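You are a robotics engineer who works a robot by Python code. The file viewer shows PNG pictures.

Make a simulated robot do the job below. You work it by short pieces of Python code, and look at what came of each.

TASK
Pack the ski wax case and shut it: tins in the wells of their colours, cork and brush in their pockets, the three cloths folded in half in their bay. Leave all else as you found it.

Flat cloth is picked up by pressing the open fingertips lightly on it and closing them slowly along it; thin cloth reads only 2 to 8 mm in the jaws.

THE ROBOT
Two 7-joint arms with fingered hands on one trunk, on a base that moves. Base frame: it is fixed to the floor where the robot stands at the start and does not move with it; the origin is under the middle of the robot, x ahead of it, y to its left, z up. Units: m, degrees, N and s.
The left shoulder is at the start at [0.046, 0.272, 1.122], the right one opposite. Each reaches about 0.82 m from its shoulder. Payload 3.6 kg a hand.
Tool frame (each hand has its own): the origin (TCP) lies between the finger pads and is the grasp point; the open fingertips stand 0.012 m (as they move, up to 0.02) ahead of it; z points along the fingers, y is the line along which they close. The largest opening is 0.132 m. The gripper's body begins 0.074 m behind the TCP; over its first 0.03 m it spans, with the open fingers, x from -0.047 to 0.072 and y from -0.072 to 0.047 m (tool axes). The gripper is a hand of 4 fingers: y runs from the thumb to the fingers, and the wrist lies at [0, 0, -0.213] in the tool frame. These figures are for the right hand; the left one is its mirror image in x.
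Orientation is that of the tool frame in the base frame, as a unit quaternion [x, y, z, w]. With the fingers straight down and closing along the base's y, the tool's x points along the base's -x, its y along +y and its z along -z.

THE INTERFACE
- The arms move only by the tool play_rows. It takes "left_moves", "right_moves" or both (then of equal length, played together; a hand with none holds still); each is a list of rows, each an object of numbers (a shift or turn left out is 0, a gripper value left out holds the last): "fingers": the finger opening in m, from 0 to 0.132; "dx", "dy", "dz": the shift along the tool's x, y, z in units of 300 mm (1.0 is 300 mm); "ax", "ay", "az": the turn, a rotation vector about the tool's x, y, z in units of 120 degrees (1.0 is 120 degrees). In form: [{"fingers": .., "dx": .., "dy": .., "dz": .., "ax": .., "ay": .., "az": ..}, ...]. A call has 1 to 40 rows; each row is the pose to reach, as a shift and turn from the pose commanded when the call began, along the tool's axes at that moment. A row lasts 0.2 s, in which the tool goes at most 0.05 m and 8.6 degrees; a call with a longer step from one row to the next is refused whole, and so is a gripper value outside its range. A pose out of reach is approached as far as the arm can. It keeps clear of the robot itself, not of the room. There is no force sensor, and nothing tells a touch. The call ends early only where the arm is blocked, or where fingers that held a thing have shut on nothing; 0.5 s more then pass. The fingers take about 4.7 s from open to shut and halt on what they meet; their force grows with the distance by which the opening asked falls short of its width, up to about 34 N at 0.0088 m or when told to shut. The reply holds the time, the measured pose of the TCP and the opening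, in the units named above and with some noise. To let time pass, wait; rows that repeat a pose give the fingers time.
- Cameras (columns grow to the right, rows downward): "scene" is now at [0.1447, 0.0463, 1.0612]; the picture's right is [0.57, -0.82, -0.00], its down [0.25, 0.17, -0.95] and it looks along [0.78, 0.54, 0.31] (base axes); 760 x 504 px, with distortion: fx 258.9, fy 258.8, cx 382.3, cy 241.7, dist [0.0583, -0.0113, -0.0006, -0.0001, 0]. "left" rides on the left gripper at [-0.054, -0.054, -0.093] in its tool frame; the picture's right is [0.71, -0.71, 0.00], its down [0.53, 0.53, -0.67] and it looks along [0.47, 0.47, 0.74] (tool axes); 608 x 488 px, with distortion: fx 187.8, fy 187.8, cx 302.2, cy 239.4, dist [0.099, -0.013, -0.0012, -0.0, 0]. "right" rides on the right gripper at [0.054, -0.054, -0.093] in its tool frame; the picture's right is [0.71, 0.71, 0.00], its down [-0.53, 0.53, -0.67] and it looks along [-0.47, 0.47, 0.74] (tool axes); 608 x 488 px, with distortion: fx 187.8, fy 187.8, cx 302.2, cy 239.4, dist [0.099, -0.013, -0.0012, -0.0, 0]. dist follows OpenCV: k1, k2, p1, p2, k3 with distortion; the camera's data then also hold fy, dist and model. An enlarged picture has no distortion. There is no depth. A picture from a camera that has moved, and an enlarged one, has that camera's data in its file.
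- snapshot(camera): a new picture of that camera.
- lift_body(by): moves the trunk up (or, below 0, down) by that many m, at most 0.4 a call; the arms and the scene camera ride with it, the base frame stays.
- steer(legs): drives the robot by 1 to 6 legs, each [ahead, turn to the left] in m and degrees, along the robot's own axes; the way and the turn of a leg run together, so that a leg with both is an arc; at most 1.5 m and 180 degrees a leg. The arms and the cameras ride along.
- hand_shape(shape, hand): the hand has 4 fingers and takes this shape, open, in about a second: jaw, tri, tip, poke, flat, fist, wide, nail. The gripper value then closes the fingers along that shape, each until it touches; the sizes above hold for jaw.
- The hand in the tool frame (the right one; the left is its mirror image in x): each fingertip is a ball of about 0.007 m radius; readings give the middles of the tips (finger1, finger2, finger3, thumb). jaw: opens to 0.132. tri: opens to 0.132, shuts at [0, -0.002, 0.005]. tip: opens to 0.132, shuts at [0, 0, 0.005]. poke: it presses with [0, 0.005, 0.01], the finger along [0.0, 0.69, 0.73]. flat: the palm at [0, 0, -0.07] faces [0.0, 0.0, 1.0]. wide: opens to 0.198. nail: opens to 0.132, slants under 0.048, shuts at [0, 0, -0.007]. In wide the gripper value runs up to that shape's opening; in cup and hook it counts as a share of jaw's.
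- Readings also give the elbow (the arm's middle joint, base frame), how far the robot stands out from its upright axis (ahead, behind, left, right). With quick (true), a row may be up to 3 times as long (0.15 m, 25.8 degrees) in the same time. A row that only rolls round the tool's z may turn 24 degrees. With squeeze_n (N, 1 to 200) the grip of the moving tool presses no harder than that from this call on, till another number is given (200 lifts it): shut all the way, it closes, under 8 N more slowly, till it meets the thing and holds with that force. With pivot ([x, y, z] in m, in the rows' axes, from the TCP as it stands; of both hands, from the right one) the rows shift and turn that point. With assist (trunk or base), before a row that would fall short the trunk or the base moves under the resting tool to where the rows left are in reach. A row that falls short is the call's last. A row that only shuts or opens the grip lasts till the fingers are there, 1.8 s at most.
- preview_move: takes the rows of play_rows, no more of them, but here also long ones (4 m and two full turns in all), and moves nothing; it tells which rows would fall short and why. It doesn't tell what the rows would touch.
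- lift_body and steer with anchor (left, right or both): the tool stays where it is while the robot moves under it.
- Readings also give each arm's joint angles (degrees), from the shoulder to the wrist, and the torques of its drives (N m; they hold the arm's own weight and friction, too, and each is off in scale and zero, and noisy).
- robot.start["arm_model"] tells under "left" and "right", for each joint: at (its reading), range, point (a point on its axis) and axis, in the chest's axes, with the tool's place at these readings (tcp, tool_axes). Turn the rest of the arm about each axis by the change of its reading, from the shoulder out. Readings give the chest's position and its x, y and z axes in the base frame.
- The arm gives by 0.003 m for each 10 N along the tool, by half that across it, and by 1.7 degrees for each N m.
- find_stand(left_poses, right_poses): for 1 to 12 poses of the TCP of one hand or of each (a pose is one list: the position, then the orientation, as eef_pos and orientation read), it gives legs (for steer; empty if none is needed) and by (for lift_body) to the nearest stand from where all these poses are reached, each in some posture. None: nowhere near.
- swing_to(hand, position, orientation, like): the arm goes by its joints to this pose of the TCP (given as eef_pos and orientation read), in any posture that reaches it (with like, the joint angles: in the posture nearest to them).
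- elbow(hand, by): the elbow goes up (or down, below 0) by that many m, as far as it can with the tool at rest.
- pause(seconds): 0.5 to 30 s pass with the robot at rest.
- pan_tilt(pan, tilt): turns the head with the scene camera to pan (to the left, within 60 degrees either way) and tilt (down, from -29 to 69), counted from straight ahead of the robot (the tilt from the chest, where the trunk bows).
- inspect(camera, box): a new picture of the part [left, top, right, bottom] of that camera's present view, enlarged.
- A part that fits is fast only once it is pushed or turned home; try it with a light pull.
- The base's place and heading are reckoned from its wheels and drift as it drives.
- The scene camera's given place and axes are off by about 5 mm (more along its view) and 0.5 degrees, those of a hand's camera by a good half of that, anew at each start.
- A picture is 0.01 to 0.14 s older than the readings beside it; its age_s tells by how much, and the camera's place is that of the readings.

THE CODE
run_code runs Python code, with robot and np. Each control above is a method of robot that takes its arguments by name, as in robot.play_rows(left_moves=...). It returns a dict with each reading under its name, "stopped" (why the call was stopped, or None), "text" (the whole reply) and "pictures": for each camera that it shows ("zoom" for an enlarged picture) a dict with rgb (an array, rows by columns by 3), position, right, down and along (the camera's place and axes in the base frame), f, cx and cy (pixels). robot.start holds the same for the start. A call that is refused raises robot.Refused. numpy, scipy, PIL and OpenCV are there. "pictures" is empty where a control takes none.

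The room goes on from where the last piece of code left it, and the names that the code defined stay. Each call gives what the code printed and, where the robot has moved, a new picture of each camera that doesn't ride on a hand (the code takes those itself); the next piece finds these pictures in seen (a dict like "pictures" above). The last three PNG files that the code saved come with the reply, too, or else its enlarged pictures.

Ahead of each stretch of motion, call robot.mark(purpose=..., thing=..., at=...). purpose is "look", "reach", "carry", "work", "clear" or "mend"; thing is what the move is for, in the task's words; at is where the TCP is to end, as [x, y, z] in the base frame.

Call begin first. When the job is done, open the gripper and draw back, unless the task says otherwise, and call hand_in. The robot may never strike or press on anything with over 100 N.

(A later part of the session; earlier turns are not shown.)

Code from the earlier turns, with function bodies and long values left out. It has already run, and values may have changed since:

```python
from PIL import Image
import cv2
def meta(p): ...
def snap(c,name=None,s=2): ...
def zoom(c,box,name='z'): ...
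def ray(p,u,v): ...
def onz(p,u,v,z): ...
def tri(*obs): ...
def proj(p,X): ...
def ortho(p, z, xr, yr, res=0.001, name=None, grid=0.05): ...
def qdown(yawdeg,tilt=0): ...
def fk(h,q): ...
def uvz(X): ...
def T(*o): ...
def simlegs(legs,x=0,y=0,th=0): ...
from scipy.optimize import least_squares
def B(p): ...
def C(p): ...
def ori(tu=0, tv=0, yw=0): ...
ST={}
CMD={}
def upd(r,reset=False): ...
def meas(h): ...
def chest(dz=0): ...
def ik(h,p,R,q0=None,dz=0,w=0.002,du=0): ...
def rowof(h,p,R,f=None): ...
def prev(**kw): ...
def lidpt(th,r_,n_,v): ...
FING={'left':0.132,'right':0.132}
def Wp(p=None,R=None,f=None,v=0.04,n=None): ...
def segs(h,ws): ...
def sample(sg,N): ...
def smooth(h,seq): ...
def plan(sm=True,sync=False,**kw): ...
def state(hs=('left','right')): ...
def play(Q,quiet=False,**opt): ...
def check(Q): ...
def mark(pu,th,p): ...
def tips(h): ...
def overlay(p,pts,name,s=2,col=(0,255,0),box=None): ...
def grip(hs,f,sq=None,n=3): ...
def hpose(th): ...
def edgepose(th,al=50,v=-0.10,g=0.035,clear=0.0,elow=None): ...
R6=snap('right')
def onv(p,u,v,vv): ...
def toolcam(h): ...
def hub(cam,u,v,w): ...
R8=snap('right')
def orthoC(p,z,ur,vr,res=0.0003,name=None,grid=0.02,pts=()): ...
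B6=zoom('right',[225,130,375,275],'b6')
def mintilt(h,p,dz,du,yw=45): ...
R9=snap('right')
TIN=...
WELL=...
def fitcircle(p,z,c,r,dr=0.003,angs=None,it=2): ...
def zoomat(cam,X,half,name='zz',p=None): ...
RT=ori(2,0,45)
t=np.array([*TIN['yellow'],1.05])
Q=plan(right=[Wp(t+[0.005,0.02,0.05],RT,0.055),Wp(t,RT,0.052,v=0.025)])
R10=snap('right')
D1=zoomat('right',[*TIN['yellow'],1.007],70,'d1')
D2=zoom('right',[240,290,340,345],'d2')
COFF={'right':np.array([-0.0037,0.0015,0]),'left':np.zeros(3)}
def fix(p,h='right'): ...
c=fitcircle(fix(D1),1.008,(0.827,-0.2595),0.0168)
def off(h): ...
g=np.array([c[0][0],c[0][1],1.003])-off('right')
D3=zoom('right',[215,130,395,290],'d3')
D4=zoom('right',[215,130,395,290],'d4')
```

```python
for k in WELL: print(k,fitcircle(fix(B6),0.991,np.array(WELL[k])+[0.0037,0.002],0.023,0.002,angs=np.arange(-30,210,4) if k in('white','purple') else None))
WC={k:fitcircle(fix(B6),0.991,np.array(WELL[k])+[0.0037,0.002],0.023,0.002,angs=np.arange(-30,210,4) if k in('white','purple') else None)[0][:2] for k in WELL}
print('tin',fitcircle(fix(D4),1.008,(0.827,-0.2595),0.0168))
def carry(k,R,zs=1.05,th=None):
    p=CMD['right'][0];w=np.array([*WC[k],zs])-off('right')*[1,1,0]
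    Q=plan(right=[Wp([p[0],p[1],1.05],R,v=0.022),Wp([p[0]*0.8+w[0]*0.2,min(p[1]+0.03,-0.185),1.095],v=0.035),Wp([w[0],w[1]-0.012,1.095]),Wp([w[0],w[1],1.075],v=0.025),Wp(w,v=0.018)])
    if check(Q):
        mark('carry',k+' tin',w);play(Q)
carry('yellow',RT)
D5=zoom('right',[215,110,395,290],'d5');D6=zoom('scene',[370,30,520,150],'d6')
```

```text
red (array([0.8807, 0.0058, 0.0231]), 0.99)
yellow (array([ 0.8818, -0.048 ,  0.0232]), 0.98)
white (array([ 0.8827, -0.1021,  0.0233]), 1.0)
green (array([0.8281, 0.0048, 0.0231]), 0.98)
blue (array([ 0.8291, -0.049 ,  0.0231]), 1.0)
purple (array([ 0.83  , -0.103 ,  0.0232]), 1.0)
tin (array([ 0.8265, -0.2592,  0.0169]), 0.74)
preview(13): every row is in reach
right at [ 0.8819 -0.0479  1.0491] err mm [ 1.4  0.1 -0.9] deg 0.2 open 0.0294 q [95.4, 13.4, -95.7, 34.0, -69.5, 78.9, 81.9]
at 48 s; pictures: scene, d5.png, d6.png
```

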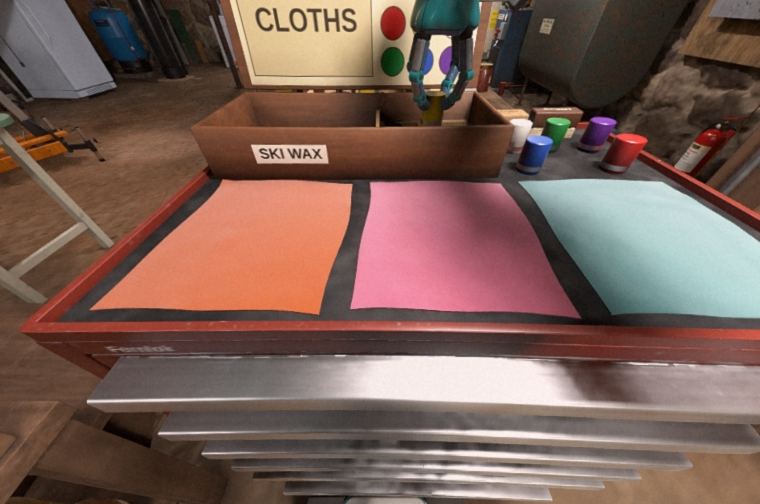

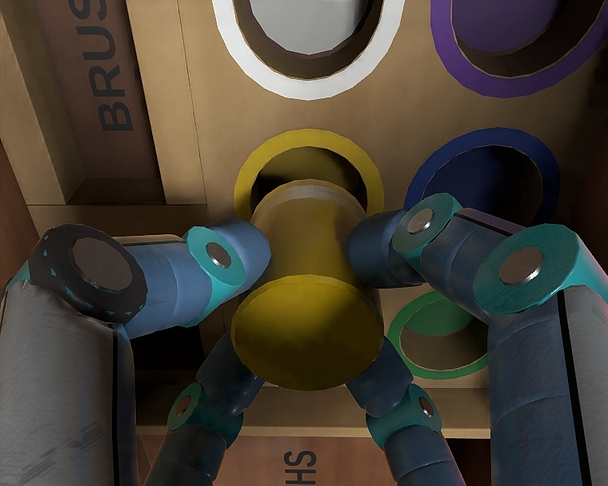

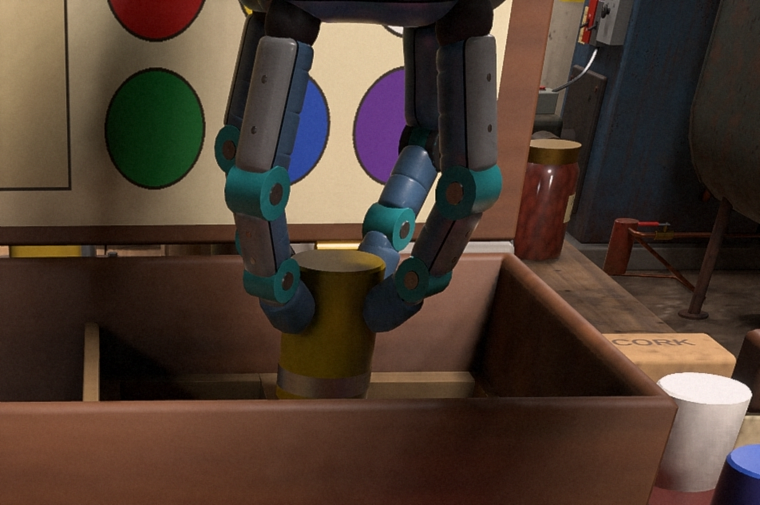

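```python
TR_,TH_=0.0168,0.045
def cylpts(x,angs,hh,r=TR_):
    n=np.array([x[3],x[4],1.]);n/=np.linalg.norm(n);e1=np.cross([0,1,0],n);e1/=np.linalg.norm(e1);e2=np.cross(n,e1);a=np.radians(angs)
    return np.array(x[:3])-hh*n+r*(np.cos(a)[:,None]*e1+np.sin(a)[:,None]*e2)
def snapedges(p,P,Pout,rng=6,thr=3):
    img=cv2.GaussianBlur(p['rgb'].astype(np.float32),(0,0),0.9)
    a=proj(p,B(P));n=Pout;ts=np.linspace(-rng,rng,4*rng+1);uv=(a[:,None]+ts[None,:,None]*n[:,None]).astype(np.float32)
    s=cv2.remap(img,uv[...,0],uv[...,1],cv2.INTER_LINEAR,borderMode=cv2.BORDER_REPLICATE)
    g=np.linalg.norm(s[:,4:]-s[:,:-4],axis=-1);j=g.argmax(1)+2
    return uv[np.arange(len(a)),j],g.max(1)>thr
ARCS=[(0.0008,np.r_[np.arange(10,171,6)]),(0.0008,np.arange(200,341,10)),(TH_-0.0008,np.arange(215,326,5))]
def fittin(p,x0,arcs=ARCS,name=None):
    x=np.array(x0,float)
    for rng in(9,5,3):
        obs=[]
        for hh,an in arcs:
            P=cylpts(x,an,hh);t=proj(p,B(cylpts(x,an+1,hh)))-proj(p,B(P));t/=np.linalg.norm(t,axis=1)[:,None];n=np.stack([t[:,1],-t[:,0]],-1)
            E,ok=snapedges(p,P,n,rng);obs.append((hh,an[ok],E[ok],n[ok]))
        f=least_squares(lambda x:np.concatenate([((proj(p,B(cylpts(x,an,hh)))-E)*n).sum(1) for hh,an,E,n in obs]),x,loss='cauchy',f_scale=0.7,x_scale=[1e-3]*3+[0.02]*2);x=f.x
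    return x,np.mean(abs(f.fun)<1)
def drawtin(p,x,name,extra=(),s=2):
    im=cv2.resize(p['rgb'],None,fx=s,fy=s,interpolation=cv2.INTER_CUBIC);im=(255*(im/255.)**0.7).astype(np.uint8)
    cs=[cylpts(x,np.arange(0,360,4),h) for h in(0.0008,TH_-0.0008)]+[cylpts([*e[:3],0,0],np.arange(0,360,4),0,e[3]) for e in extra]
    for P in cs:
        for u,v in (proj(p,B(P))+0.5)*s-0.5: cv2.circle(im,(int(round(u)),int(round(v))),1,(0,255,0),-1)
    Image.fromarray(im).save(name+'.png')
x,q=fittin(fix(D3),[0.8269,-0.2595,1.008,0,0]);print('on table',np.round(x,4),q)
x,q=fittin(fix(D4),[0.8269,-0.2595,1.008,0,0]);print('gripped',np.round(x,4),q)
pm=meas('right')[0]
for z0,b in((0.005,0),(0.011,0),(0.008,-0.06)):
    x,q=fittin(fix(D5),[pm[0],pm[1],pm[2]+z0,0,b]);print('held',np.round(x,4),q,np.round(x[:3]-pm,4))
w=fitcircle(fix(D5),0.991,WC['yellow'],0.023,0.003,angs=np.arange(170,371,4));print(w,WC['yellow'])
for k in('blue','green','white','purple'): print(k,fitcircle(fix(D5),0.991,WC[k],0.023,0.003),WC[k])
drawtin(fix(D5),x,'d5',[(*w[0][:2],0.991,0.023)]);drawtin(D6,x,'d6',s=1)
```

```text
on table [ 0.8268 -0.2596  1.0095 -0.0033  0.0066] 0.9538461538461539
gripped [ 0.8264 -0.2597  1.0095 -0.0073  0.0062] 0.8615384615384616
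held [ 0.8815 -0.0477  1.0556 -0.0054  0.0056] 0.9846153846153847 [-0.0004  0.0002  0.0065]
held [ 0.8819 -0.0456  1.0544  0.0054  0.0475] 0.8769230769230769 [-0.      0.0023  0.0053]
held [ 0.8815 -0.0477  1.0556 -0.0055  0.0052] 0.9538461538461539 [-0.0004  0.0002  0.0065]
(array([ 0.8821, -0.0469,  0.0233]), 1.0) [ 0.8818 -0.048 ]
blue (array([ 0.8293, -0.0481,  0.0231]), 0.84) [ 0.8291 -0.049 ]
green (array([0.8287, 0.0058, 0.023 ]), 0.77) [0.8281 0.0048]
white (array([ 0.8831, -0.1012,  0.0233]), 0.79) [ 0.8827 -0.1021]
purple (array([ 0.8303, -0.1023,  0.0233]), 0.82) [ 0.83  -0.103]
at 48 s; pictures: d5.png, d6.png
```

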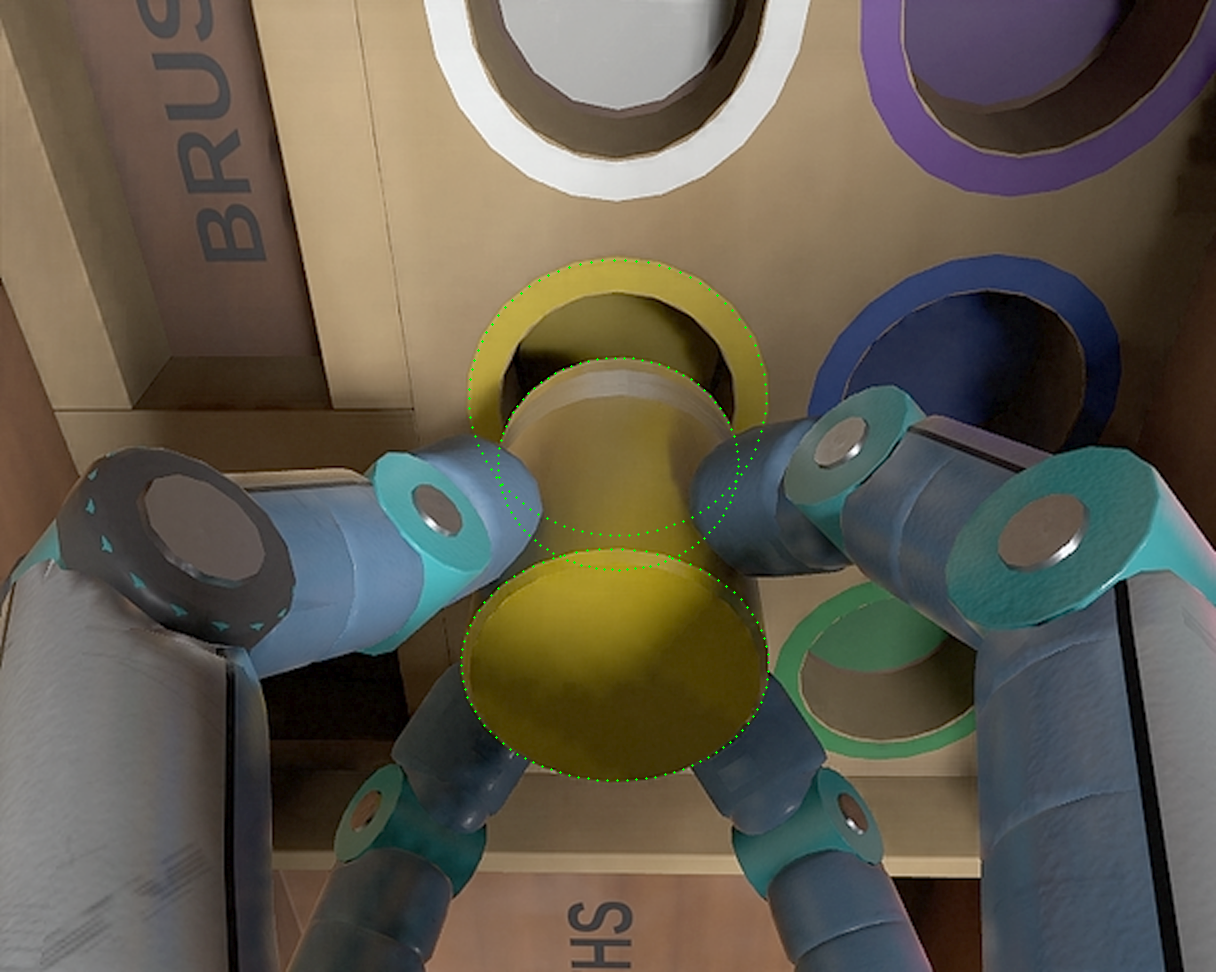

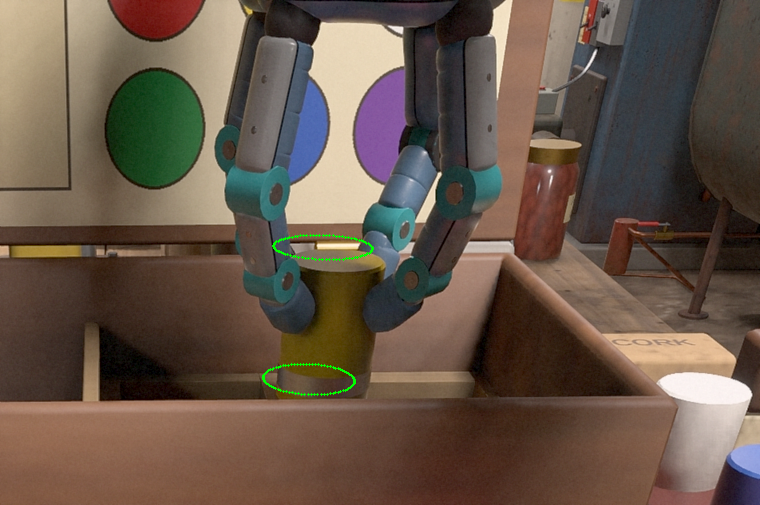

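```python
p=CMD['right'][0]+[0.0004,0.0006,0]
mark('carry','yellow tin',[p[0],p[1],1.012])
play(plan(right=[Wp([p[0],p[1],1.036],v=0.009),Wp([p[0],p[1],1.012],v=0.007)]))
D5=zoom('right',[215,110,395,290],'d5');pm=meas('right')[0]
x,q=fittin(fix(D5),[pm[0],pm[1],pm[2]+0.0065,0,0],ARCS[:2]);print('held',np.round(x,4),q,np.round(x[:3]-pm,4))
w=fitcircle(fix(D5),0.992,WC['yellow'],0.023,0.003,angs=np.arange(215,326,4));print(w)
```

```text
right at [ 0.8818 -0.0479  1.0113] err mm [ 0.9 -0.4 -0.7] deg 0.2 open 0.0294 q [91.8, 10.8, -96.5, 30.7, -70.5, 76.2, 80.6]
held [ 0.8817 -0.0475  1.0176 -0.0027 -0.0016] 0.8809523809523809 [-0.0001  0.0004  0.0063]
(array([ 0.8822, -0.0475,  0.0228]), 0.83)
at 50 s; pictures: scene, d5.png
```

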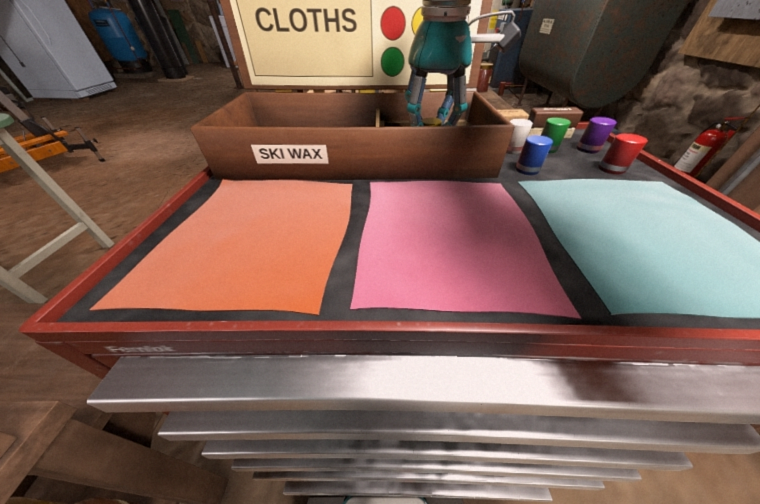

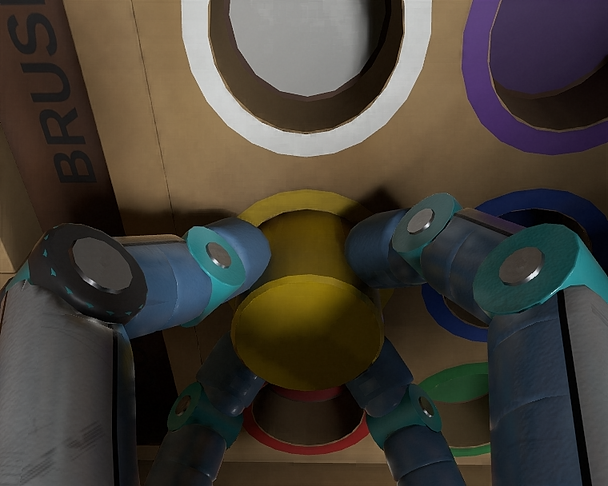

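```python
TC={}
for k in TIN:
    if k in('yellow',):continue
    g=np.array(TIN[k])+[0.0035,0.0046]
    print(k,g,fitcircle(fix(R10),1.0087,g,0.0165,0.002))
    TC[k]=g
RRED=ori(6.5,2.5,45)
def nexttin(k,R,zg,prevk,fo=0.04):
    p,R0=CMD['right']
    mark('clear',prevk+' tin',[p[0],p[1],1.07])
    grip('right',fo,n=1)
    g=np.array([*TC[k],zg])-off('right')*[1,1,1]
    Q=plan(right=[Wp([p[0],p[1],1.05],v=0.02),Wp([p[0]*0.9+g[0]*0.1,p[1]-0.02,1.07],v=0.03),Wp([g[0],min(g[1]+0.03,-0.185),1.07],R,0.047),Wp([g[0],g[1],1.04],v=0.028),Wp(g,v=0.016)])
    if check(Q):
        mark('reach',k+' tin',g);play(Q)
nexttin('red',RRED,1.0045,'yellow')
D3=zoom('right',[215,110,395,290],'d3');pm=meas('right')[0]
x,q=fittin(fix(D3),[pm[0],pm[1],1.0095,0,0]);print('on table',np.round(x,4),q,np.round(x[:3]-pm,4))
```

```text
blue [ 0.8164 -0.1919] (array([ 0.8172, -0.1938,  0.0165]), 0.54)
green [ 0.8925 -0.2541] (array([ 0.8926, -0.2533,  0.0178]), 0.56)
white [ 0.8913 -0.1956] (array([ 0.8925, -0.196 ,  0.0162]), 0.52)
purple [ 0.8891 -0.3204] (array([ 0.8882, -0.3199,  0.0167]), 0.8)
red [ 0.8161 -0.3131] (array([ 0.8149, -0.3129,  0.0162]), 0.82)
right opening 0.0382 [[0.0258, 0.0004, 0.0049], [0.0001, 0.0271, 0.0059], [-0.026, 0.0005, 0.0046], [0.0, -0.0261, 0.0066]] None
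preview(15): every row is in reach
right at [ 0.8167 -0.3133  1.0042] err mm [ 1.5 -0.3 -0.7] deg 0.3 open 0.0445 q [86.7, 62.6, -101.0, 84.9, -79.1, 59.2, 81.6]
on table [ 0.8145 -0.3135  1.0096 -0.0018  0.0065] 0.8923076923076924 [-0.0022 -0.0002  0.0054]
at 55 s; pictures: scene, d3.png
```

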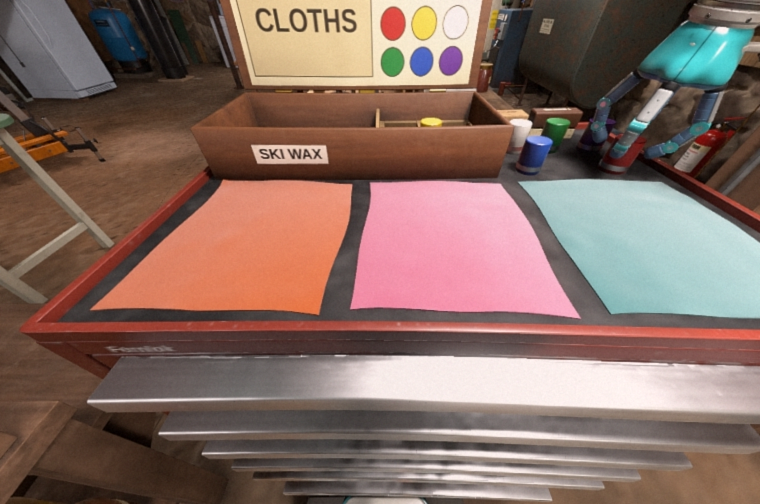

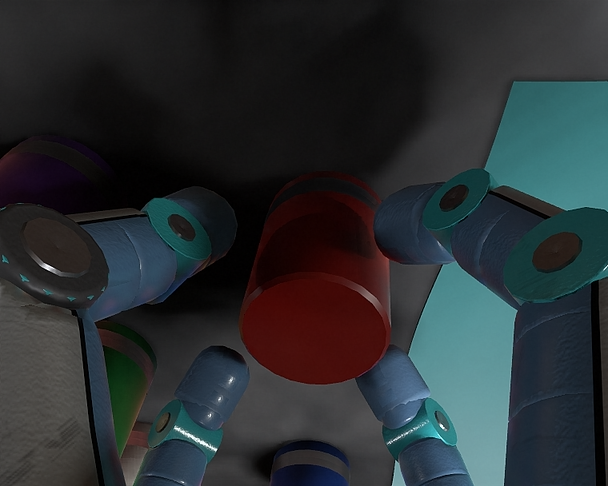

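```python
def shut(h,d,sq=10,f=0):
    p,R=CMD[h];p=p+np.array(d)
    r=robot.play_rows(**{h+'_moves':[rowof(h,p,R),rowof(h,p,R,f)]},squeeze_n=sq);upd(r);CMD[h]=(p,R);FING[h]=f
    print('opening',ST[h+'_opening'],ST[h+'_fingertips'],r['stopped'])
def align(k,dz0=0.005,wang=None,zw=0.992):
    D5=zoom('right',[215,110,395,290],'d5');pm=meas('right')[0];best=None
    for z0,b in((dz0,0),(dz0+0.002,0),(dz0-0.002,0)):
        x,q=fittin(fix(D5),[pm[0],pm[1],pm[2]+z0,0,b])
        if best is None or q>best[1]: best=(x,q)
    x,q=best;bot=cylpts(x,np.array([0]),TH_,0)[0]
    print('held',np.round(x,4),round(q,2),'top-tcp',np.round(x[:3]-pm,4),'bottom',np.round(bot,4))
    w=fitcircle(fix(D5),zw,WC[k],0.023,0.003,angs=np.arange(170,371,4) if wang is None else wang);print('well',w,'prior',WC[k])
    drawtin(fix(D5),x,'d5',[(*w[0][:2],zw,0.023)]);d=w[0][:2]-bot[:2];print('d',np.round(d,4))
    return d,x,bot
shut('right',[-0.0026,-0.0003,0])
for k in WC: WC[k]=WC[k]+[0.0004,0.0005]
carry('red',RRED)
d,x,bot=align('red')
```

```text
opening 0.0275 [[0.0219, -0.0003, 0.0048], [-0.0001, 0.0204, 0.006], [-0.0202, 0.0003, 0.0049], [0.0002, -0.0204, 0.0061]] None
preview(16): every row is in reach
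right at [0.8816 0.0063 1.0491] err mm [ 1.6 -0.  -0.9] deg 0.3 open 0.0275 q [96.5, 7.9, -94.9, 32.0, -71.2, 74.5, 86.2]
held [ 0.8816  0.0055  1.0547 -0.0183 -0.0114] 0.97 top-tcp [ 0.     -0.0009  0.0056] bottom [0.8824 0.006  1.0097]
well (array([0.8812, 0.0064, 0.0231]), 0.96) prior [0.8811 0.0063]
d [-0.0012  0.0004]
at 60 s; pictures: scene, d5.png
```

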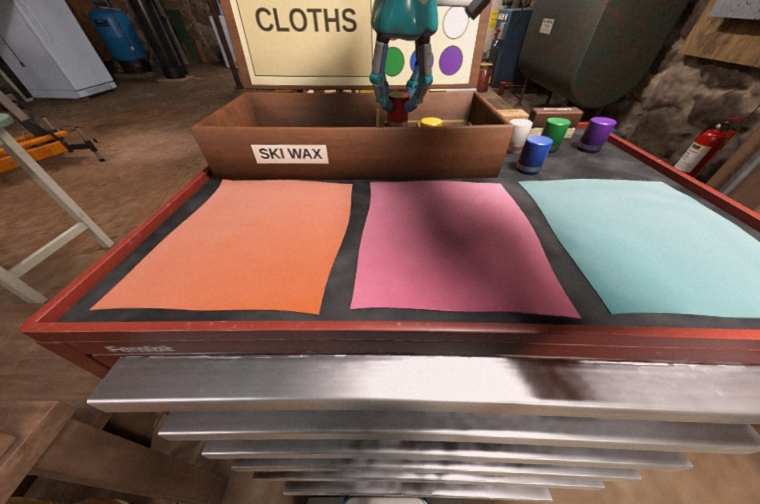

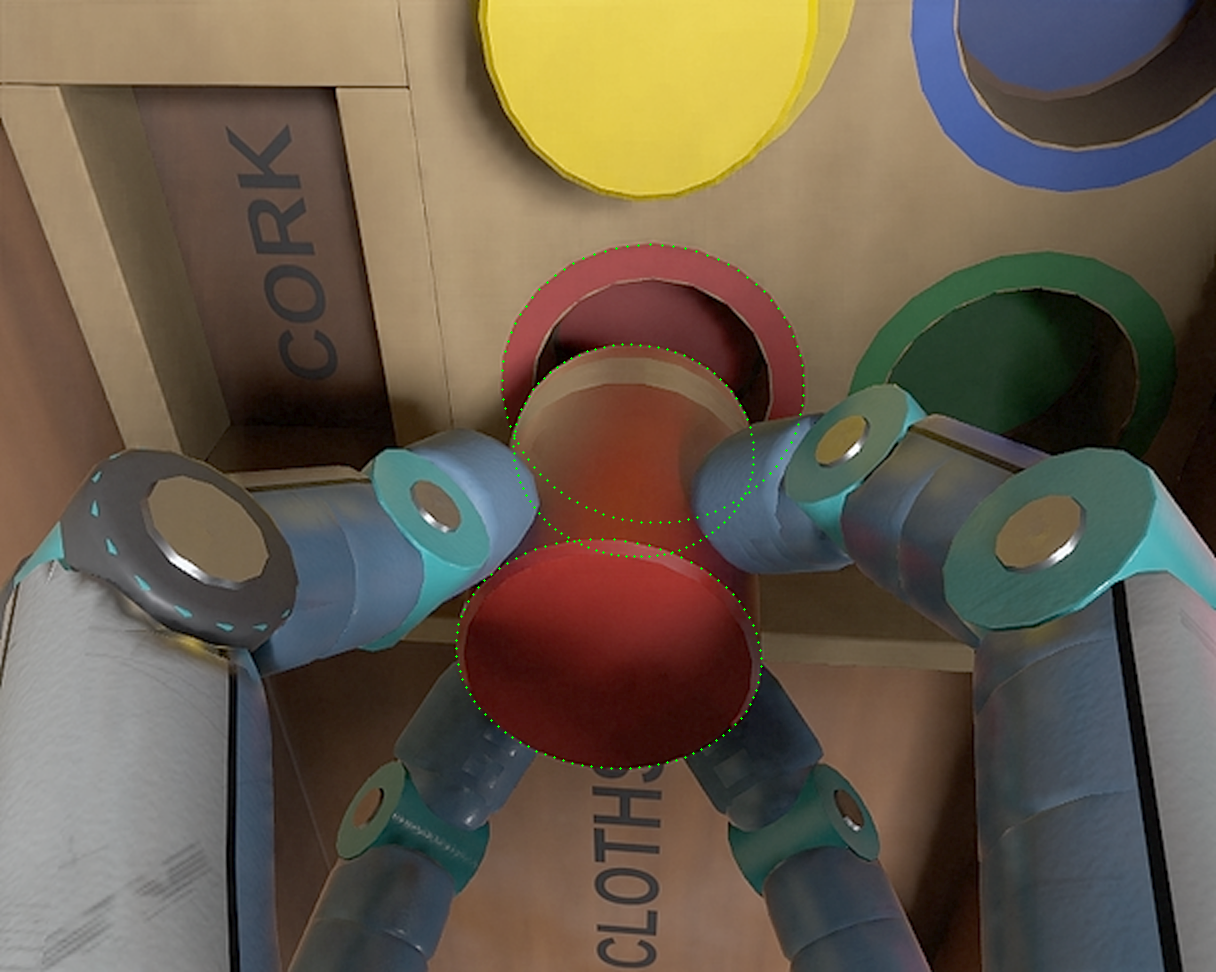

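```python
def lower(k,d,zend,zmid=None):
    p=CMD['right'][0]+[d[0],d[1],0];zend=zend-off('right')[2]
    mark('carry',k+' tin',[p[0],p[1],zend])
    play(plan(right=[Wp([p[0],p[1],min(p[2]-0.002,max(1.038,zend+0.006))],v=0.008),Wp([p[0],p[1],zend],v=0.006)]))
    D5=zoom('right',[215,110,395,290],'d5');return D5
D5=lower('red',d+[0.0004,0.0004],1.019);pm=meas('right')[0]
x,q=fittin(fix(D5),[pm[0],pm[1]-0.0009,pm[2]+0.0056,-0.018,-0.011],ARCS[:2]);print('held',np.round(x,4),q,np.round(x[:3]-pm,4))
```

```text
right at [0.8807 0.0073 1.0192] err mm [ 1.5  0.1 -0.7] deg 0.3 open 0.0275 q [93.7, 5.9, -95.7, 29.8, -72.1, 72.2, 85.6]
held [ 0.8809  0.007   1.0246 -0.0091 -0.002 ] 0.8333333333333334 [ 0.0002 -0.0003  0.0054]
at 62 s; pictures: scene, d5.png
```

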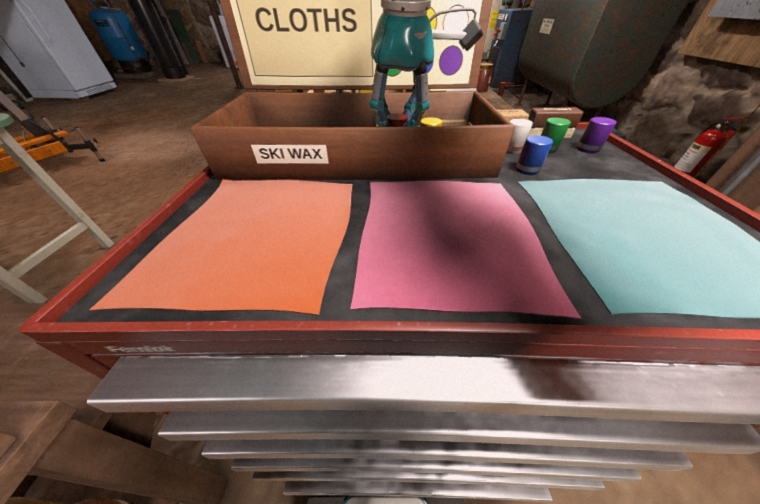

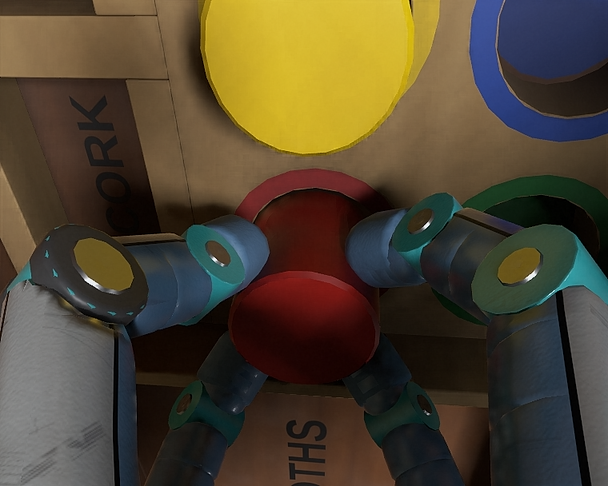

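```python
TC['white']=np.array([0.8915,-0.1958]);TC['purple']=np.array([0.8880,-0.3202]);TC['blue']=np.array([0.8168,-0.1922]);TC['green']=np.array([0.8922,-0.2540])
RW=ori(0,0,45)
def seetin(name='d3'):
    D3=zoom('right',[215,110,395,290],name);pm=meas('right')[0]
    x,q=max([fittin(fix(D3),[pm[0],pm[1]+dv,1.0095,0,0]) for dv in(0,0.0015,-0.0015)],key=lambda a:a[1]);print('on table',np.round(x,4),round(q,2),np.round(x[:3]-pm,4));return x[:3]-pm
nexttin('white',RW,1.007,'red',0.037)
e=seetin();zoom('scene',[350,80,650,190],'d6');
```

```text
right opening 0.0366 [[0.0252, 0.0003, 0.0047], [-0.0006, 0.0261, 0.0046], [-0.025, 0.0003, 0.005], [0.0005, -0.0263, 0.0066]] None
preview(12): every row is in reach
right at [ 0.8915 -0.1963  1.0062] err mm [ 1.5 -0.1 -1.2] deg 0.1 open 0.0446 q [87.6, 31.4, -96.1, 44.9, -71.7, 74.8, 73.1]
on table [ 0.8928 -0.1948  1.0097 -0.0037  0.0053] 0.98 [0.0013 0.0014 0.0035]
at 66 s; pictures: scene, d3.png, d6.png
```

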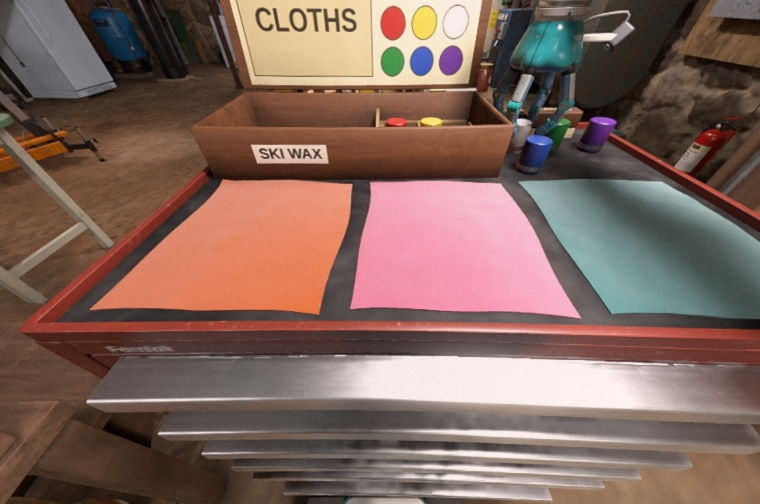

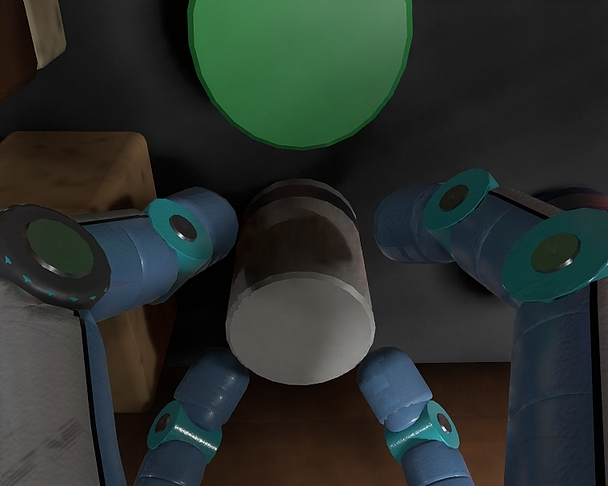

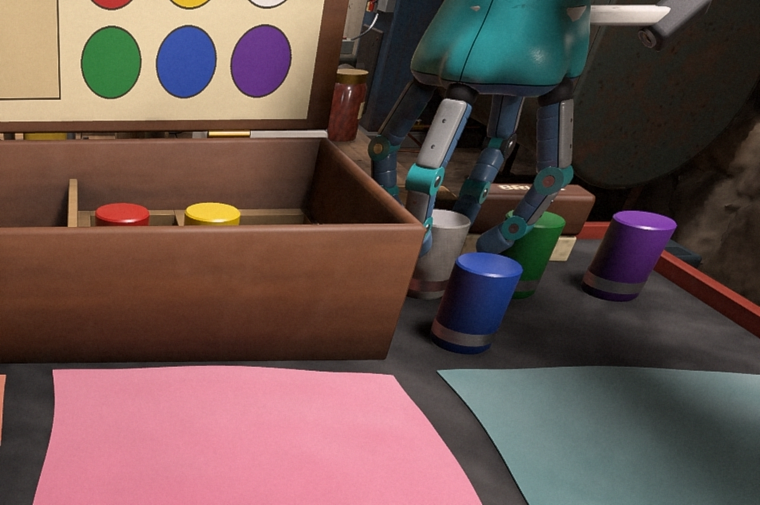

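```python
shut('right',[0.0013,0.0012,0.001])
carry('white',RW,1.056)
d,x,bot=align('white',0.0025)
```

```text
opening 0.0275 [[0.0217, -0.0005, 0.0042], [0.0003, 0.023, 0.0045], [-0.0206, -0.0001, 0.0044], [0.0005, -0.0197, 0.0044]] None
preview(9): every row is in reach
right at [ 0.8839 -0.1007  1.0555] err mm [ 1.9  0.7 -0.5] deg 0.1 open 0.0275 q [94.2, 21.7, -94.4, 40.6, -70.3, 80.3, 80.1]
held [ 0.8835 -0.0989  1.0581 -0.003   0.0106] 0.91 top-tcp [-0.0003  0.0018  0.0026] bottom [ 0.8837 -0.0994  1.0131]
well (array([ 0.8832, -0.1021,  0.0231]), 0.68) prior [ 0.8831 -0.1016]
d [-0.0005 -0.0027]
at 70 s; pictures: scene, d5.png
```

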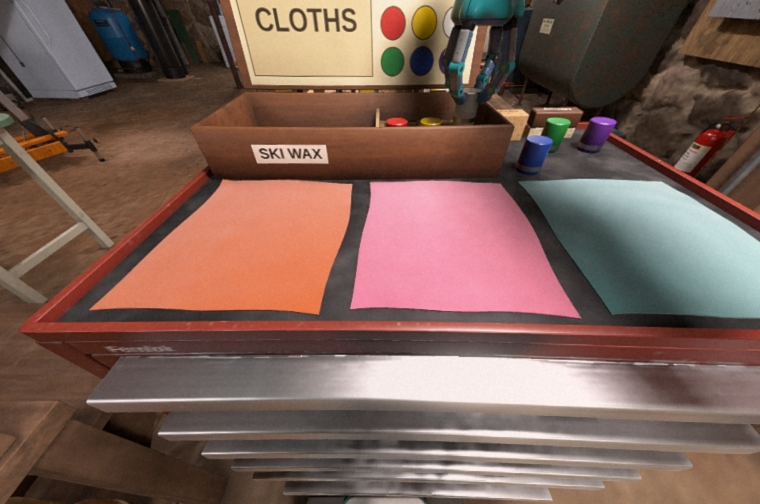

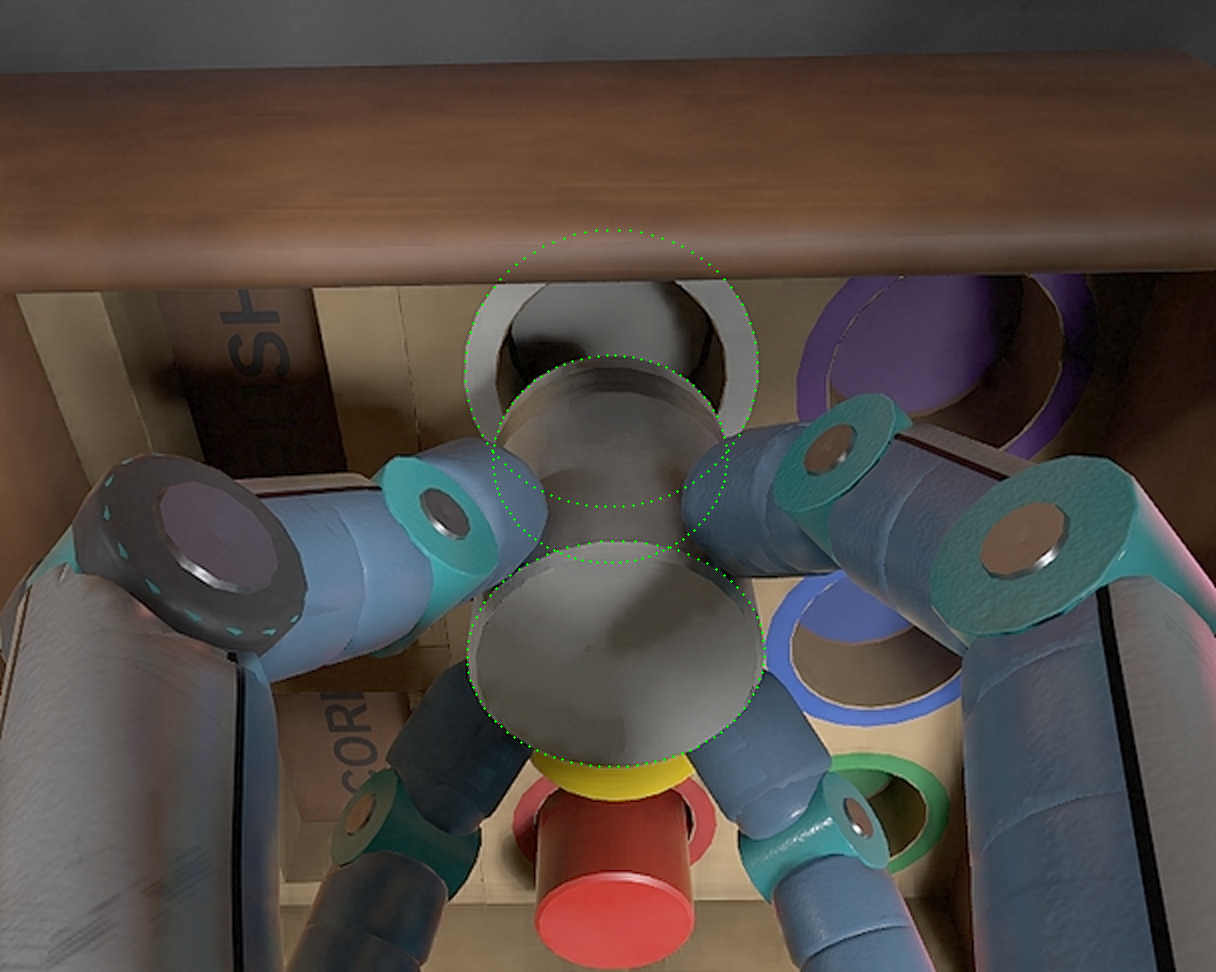

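```python
D5=lower('white',[-0.0002,-0.0019],1.0285);pm=meas('right')[0]
x,q=fittin(fix(D5),[pm[0],pm[1]+0.0018,pm[2]+0.0026,0,0.01],ARCS[:2]);print('held',np.round(x,4),q,np.round(x[:3]-pm,4))
D6=zoom('scene',[410,50,530,150],'d6')
```

```text
right at [ 0.8834 -0.1029  1.0282] err mm [ 1.7  0.5 -0.8] deg 0.1 open 0.0275 q [91.8, 20.8, -95.0, 40.0, -71.2, 77.9, 79.8]
held [ 0.8833 -0.1005  1.0306 -0.0017  0.0092] 0.8571428571428571 [-0.0001  0.0024  0.0024]
at 71 s; pictures: scene, d5.png, d6.png
```

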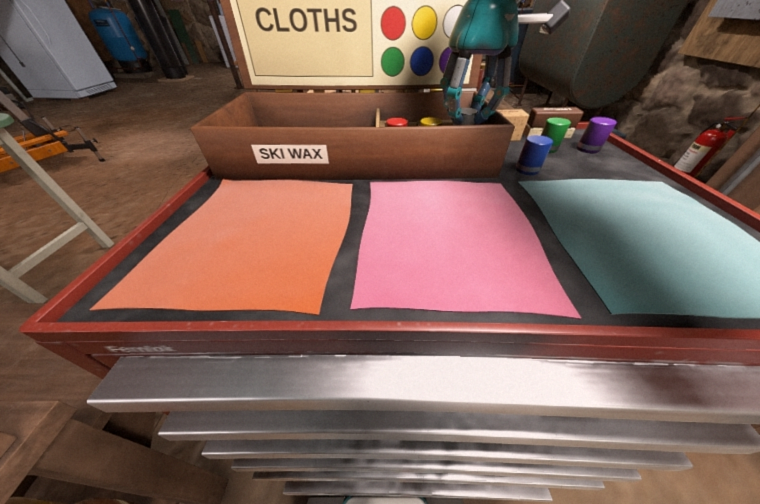

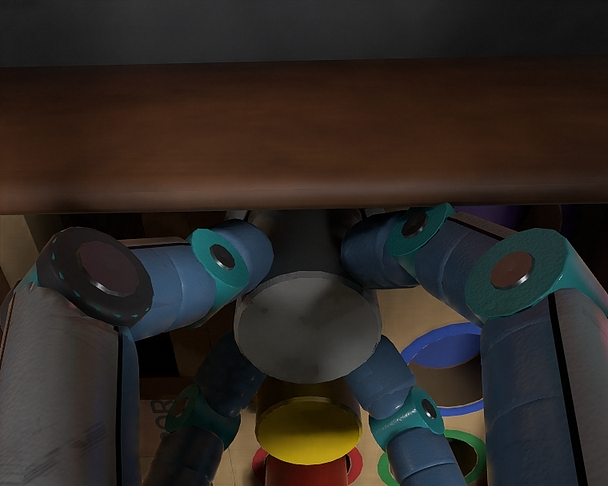

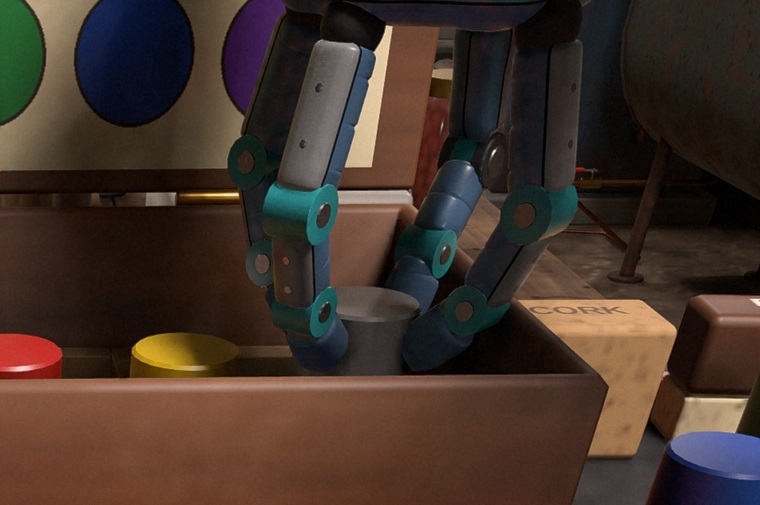

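```python
RB=ori(-7,0,45)
nexttin('blue',RB,1.007,'white',0.035)
e=seetin();zoom('scene',[350,80,650,190],'d6');
print(ik('right',[0.829,-0.049,1.035],RB),ik('right',[0.829,-0.049,1.095],RB))
```

```text
right opening 0.0326 [[0.0228, 0.0001, 0.005], [-0.0001, 0.0249, 0.0056], [-0.0248, -0.0006, 0.0051], [0.0001, -0.0235, 0.0059]] None
preview(10): every row is in reach
right at [ 0.8162 -0.1929  1.0067] err mm [ 1.2 -0.  -1. ] deg 0.1 open 0.0467 q [89.7, 41.2, -98.8, 68.4, -69.4, 75.2, 84.8]
on table [ 0.8174 -0.1925  1.0092 -0.0047  0.0075] 0.94 [0.0012 0.0004 0.0025]
(array([ 94.,  18., -96.,  47., -66.,  82.,  88.]), np.float64(0.0), np.float64(0.0)) (array([100.,  21., -94.,  48., -64.,  87.,  88.]), np.float64(0.0), np.float64(0.0))
at 75 s; pictures: scene, d3.png, d6.png
```

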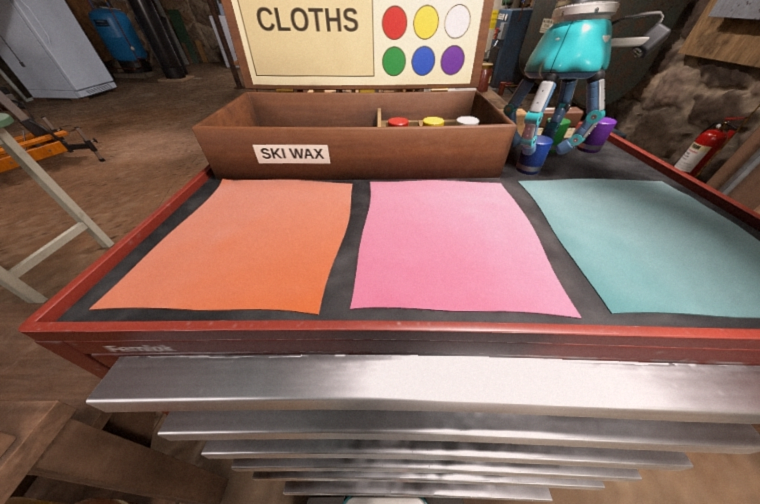

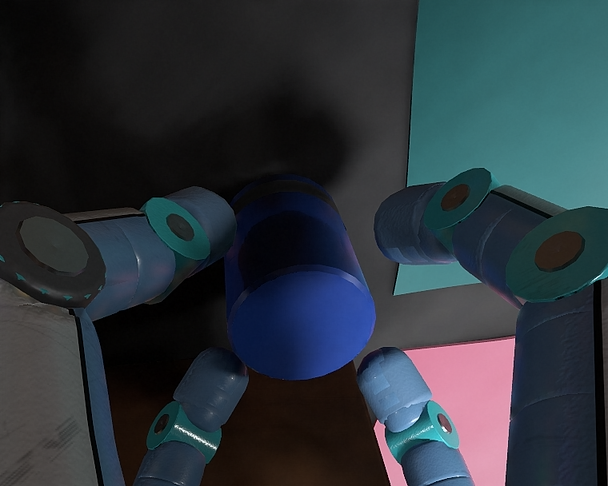

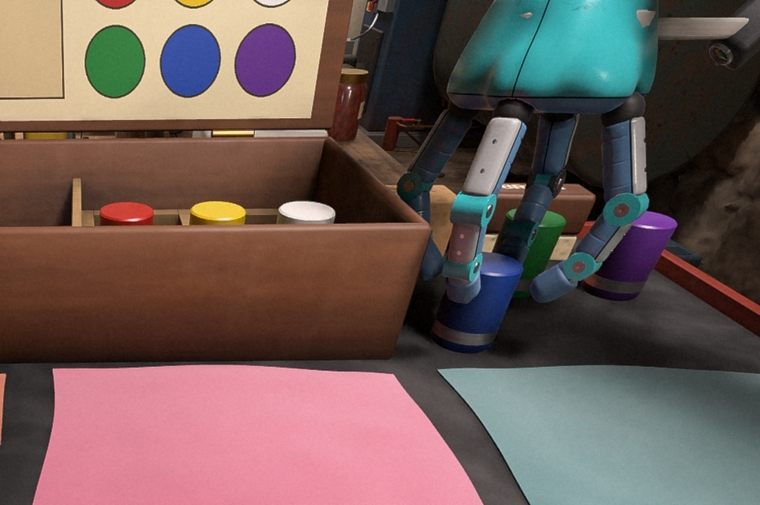

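```python
for k in WC: WC[k]=WC[k]+[0,-0.003]
shut('right',[0.0016,0.0005,0.0003])
carry('blue',RB,1.056)
d,x,bot=align('blue',0.0025)
D7=zoom('right',[215,20,435,200],'d7')
for k in('purple',): print(k,fitcircle(fix(D7),0.992,WC[k],0.023,0.003),WC[k])
orthoC(fix(D7),1.0345,(0.78,0.86),(-0.16,-0.04),0.0002,'o1',0.01);
```

```text
opening 0.0288 [[0.0222, 0.0001, 0.0057], [0.0008, 0.0223, 0.005], [-0.0208, 0.0, 0.0047], [0.0002, -0.0211, 0.0057]] None
preview(11): every row is in reach
right at [ 0.8293 -0.0519  1.0552] err mm [ 1.3  0.2 -0.8] deg 0.1 open 0.0293 q [96.2, 20.0, -94.9, 48.3, -65.4, 83.6, 88.5]
held [ 0.829  -0.0517  1.0575  0.0369  0.0067] 0.85 top-tcp [-0.0003  0.0001  0.0023] bottom [ 0.8274 -0.052   1.0125]
well (array([ 0.8286, -0.0514,  0.023 ]), 0.97) prior [ 0.8295 -0.0515]
d [0.0012 0.0006]
purple (array([ 0.8296, -0.1052,  0.023 ]), 1.0) [ 0.8304 -0.1055]
at 79 s; pictures: scene, d5.png, d7.png, o1.png
```

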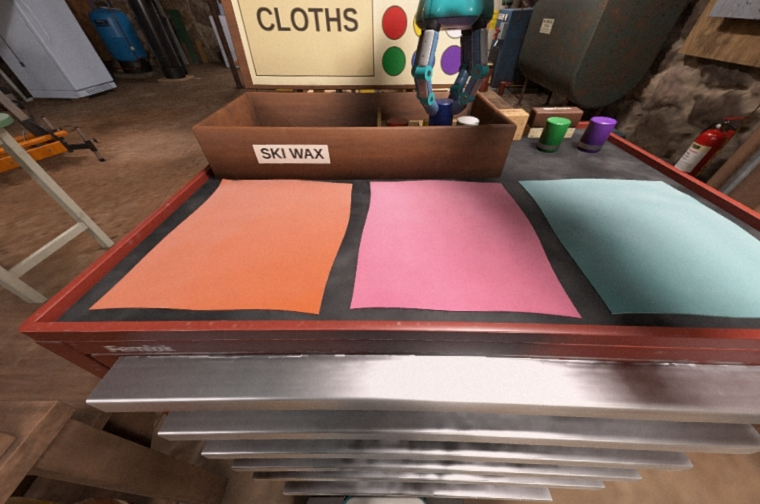

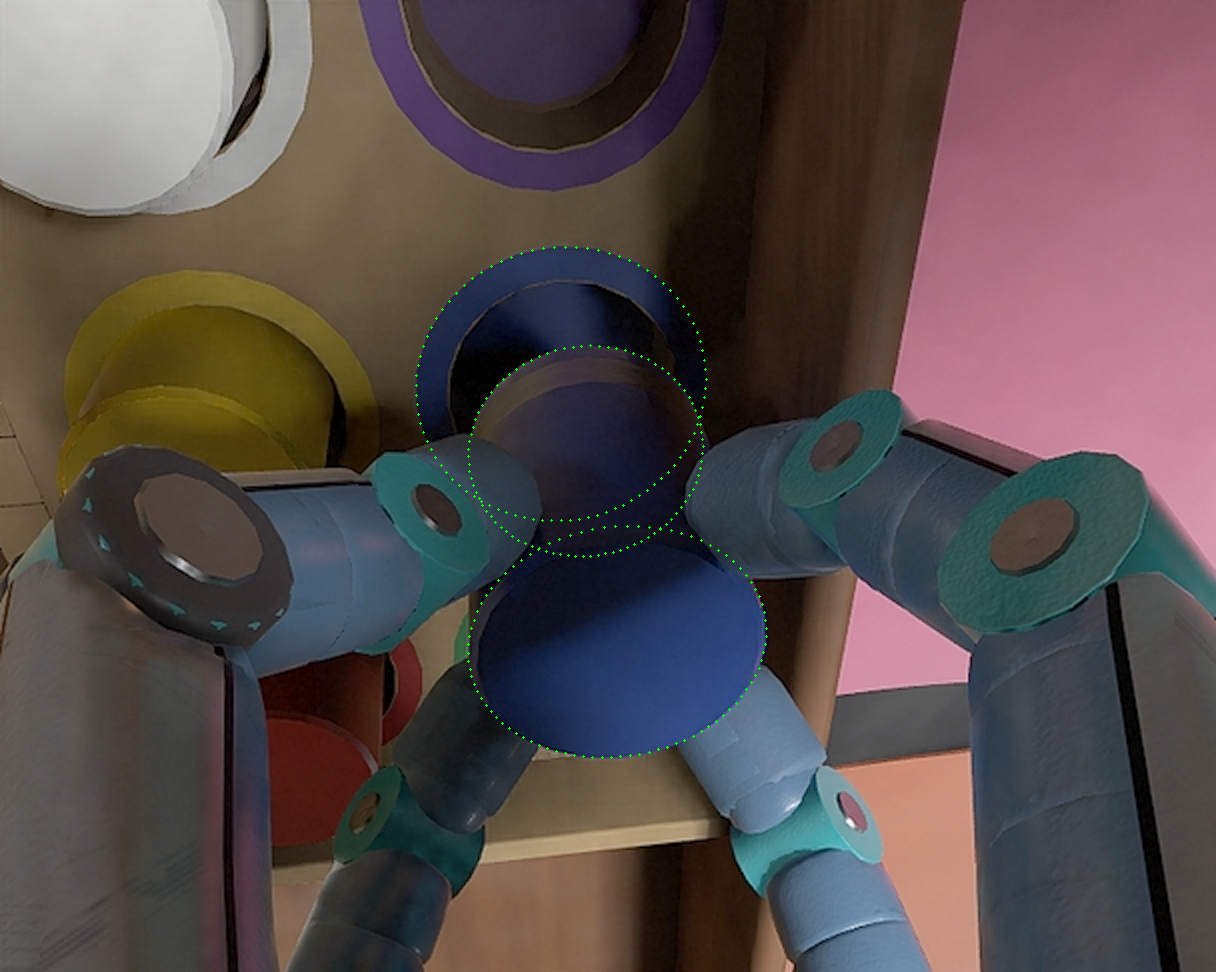

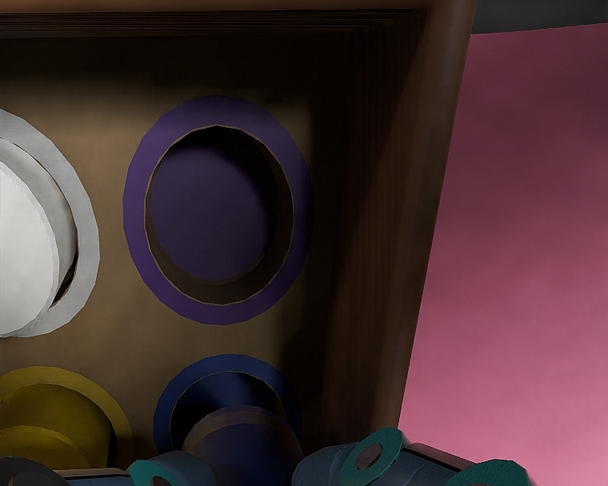

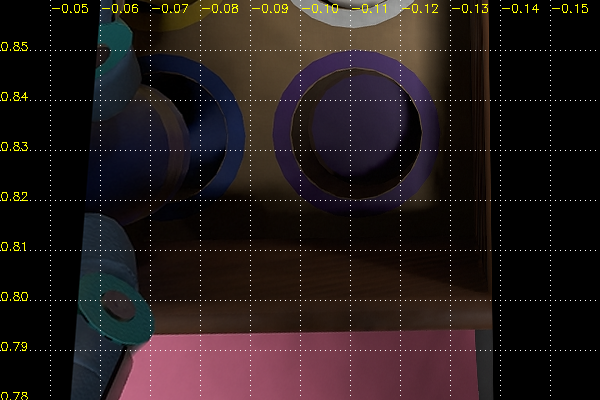

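```python
D5=lower('blue',d+[0.0003,0.0002],1.0315);pm=meas('right')[0]
x,q=fittin(fix(D5),[pm[0],pm[1],pm[2]+0.0023,0.037,0.007],ARCS[:2]);print('held',np.round(x,4),q,np.round(x[:3]-pm,4))
w=fitcircle(fix(D5),0.992,WC['blue'],0.023,0.003,angs=np.arange(215,326,4));print(w)
drawtin(fix(D5),x,'d5')
D6=zoom('scene',[390,50,510,150],'d6')
```

```text
right at [ 0.8311 -0.0507  1.0319] err mm [ 1.6  0.5 -0.4] deg 0.1 open 0.0293 q [94.1, 18.3, -95.5, 46.2, -66.2, 82.0, 87.6]
held [ 0.8309 -0.0501  1.0338  0.0432  0.0158] 0.8095238095238095 [-0.0002  0.0006  0.0019]
(array([ 0.8286, -0.0513,  0.023 ]), 1.0)
at 81 s; pictures: scene, d5.png, d6.png
```

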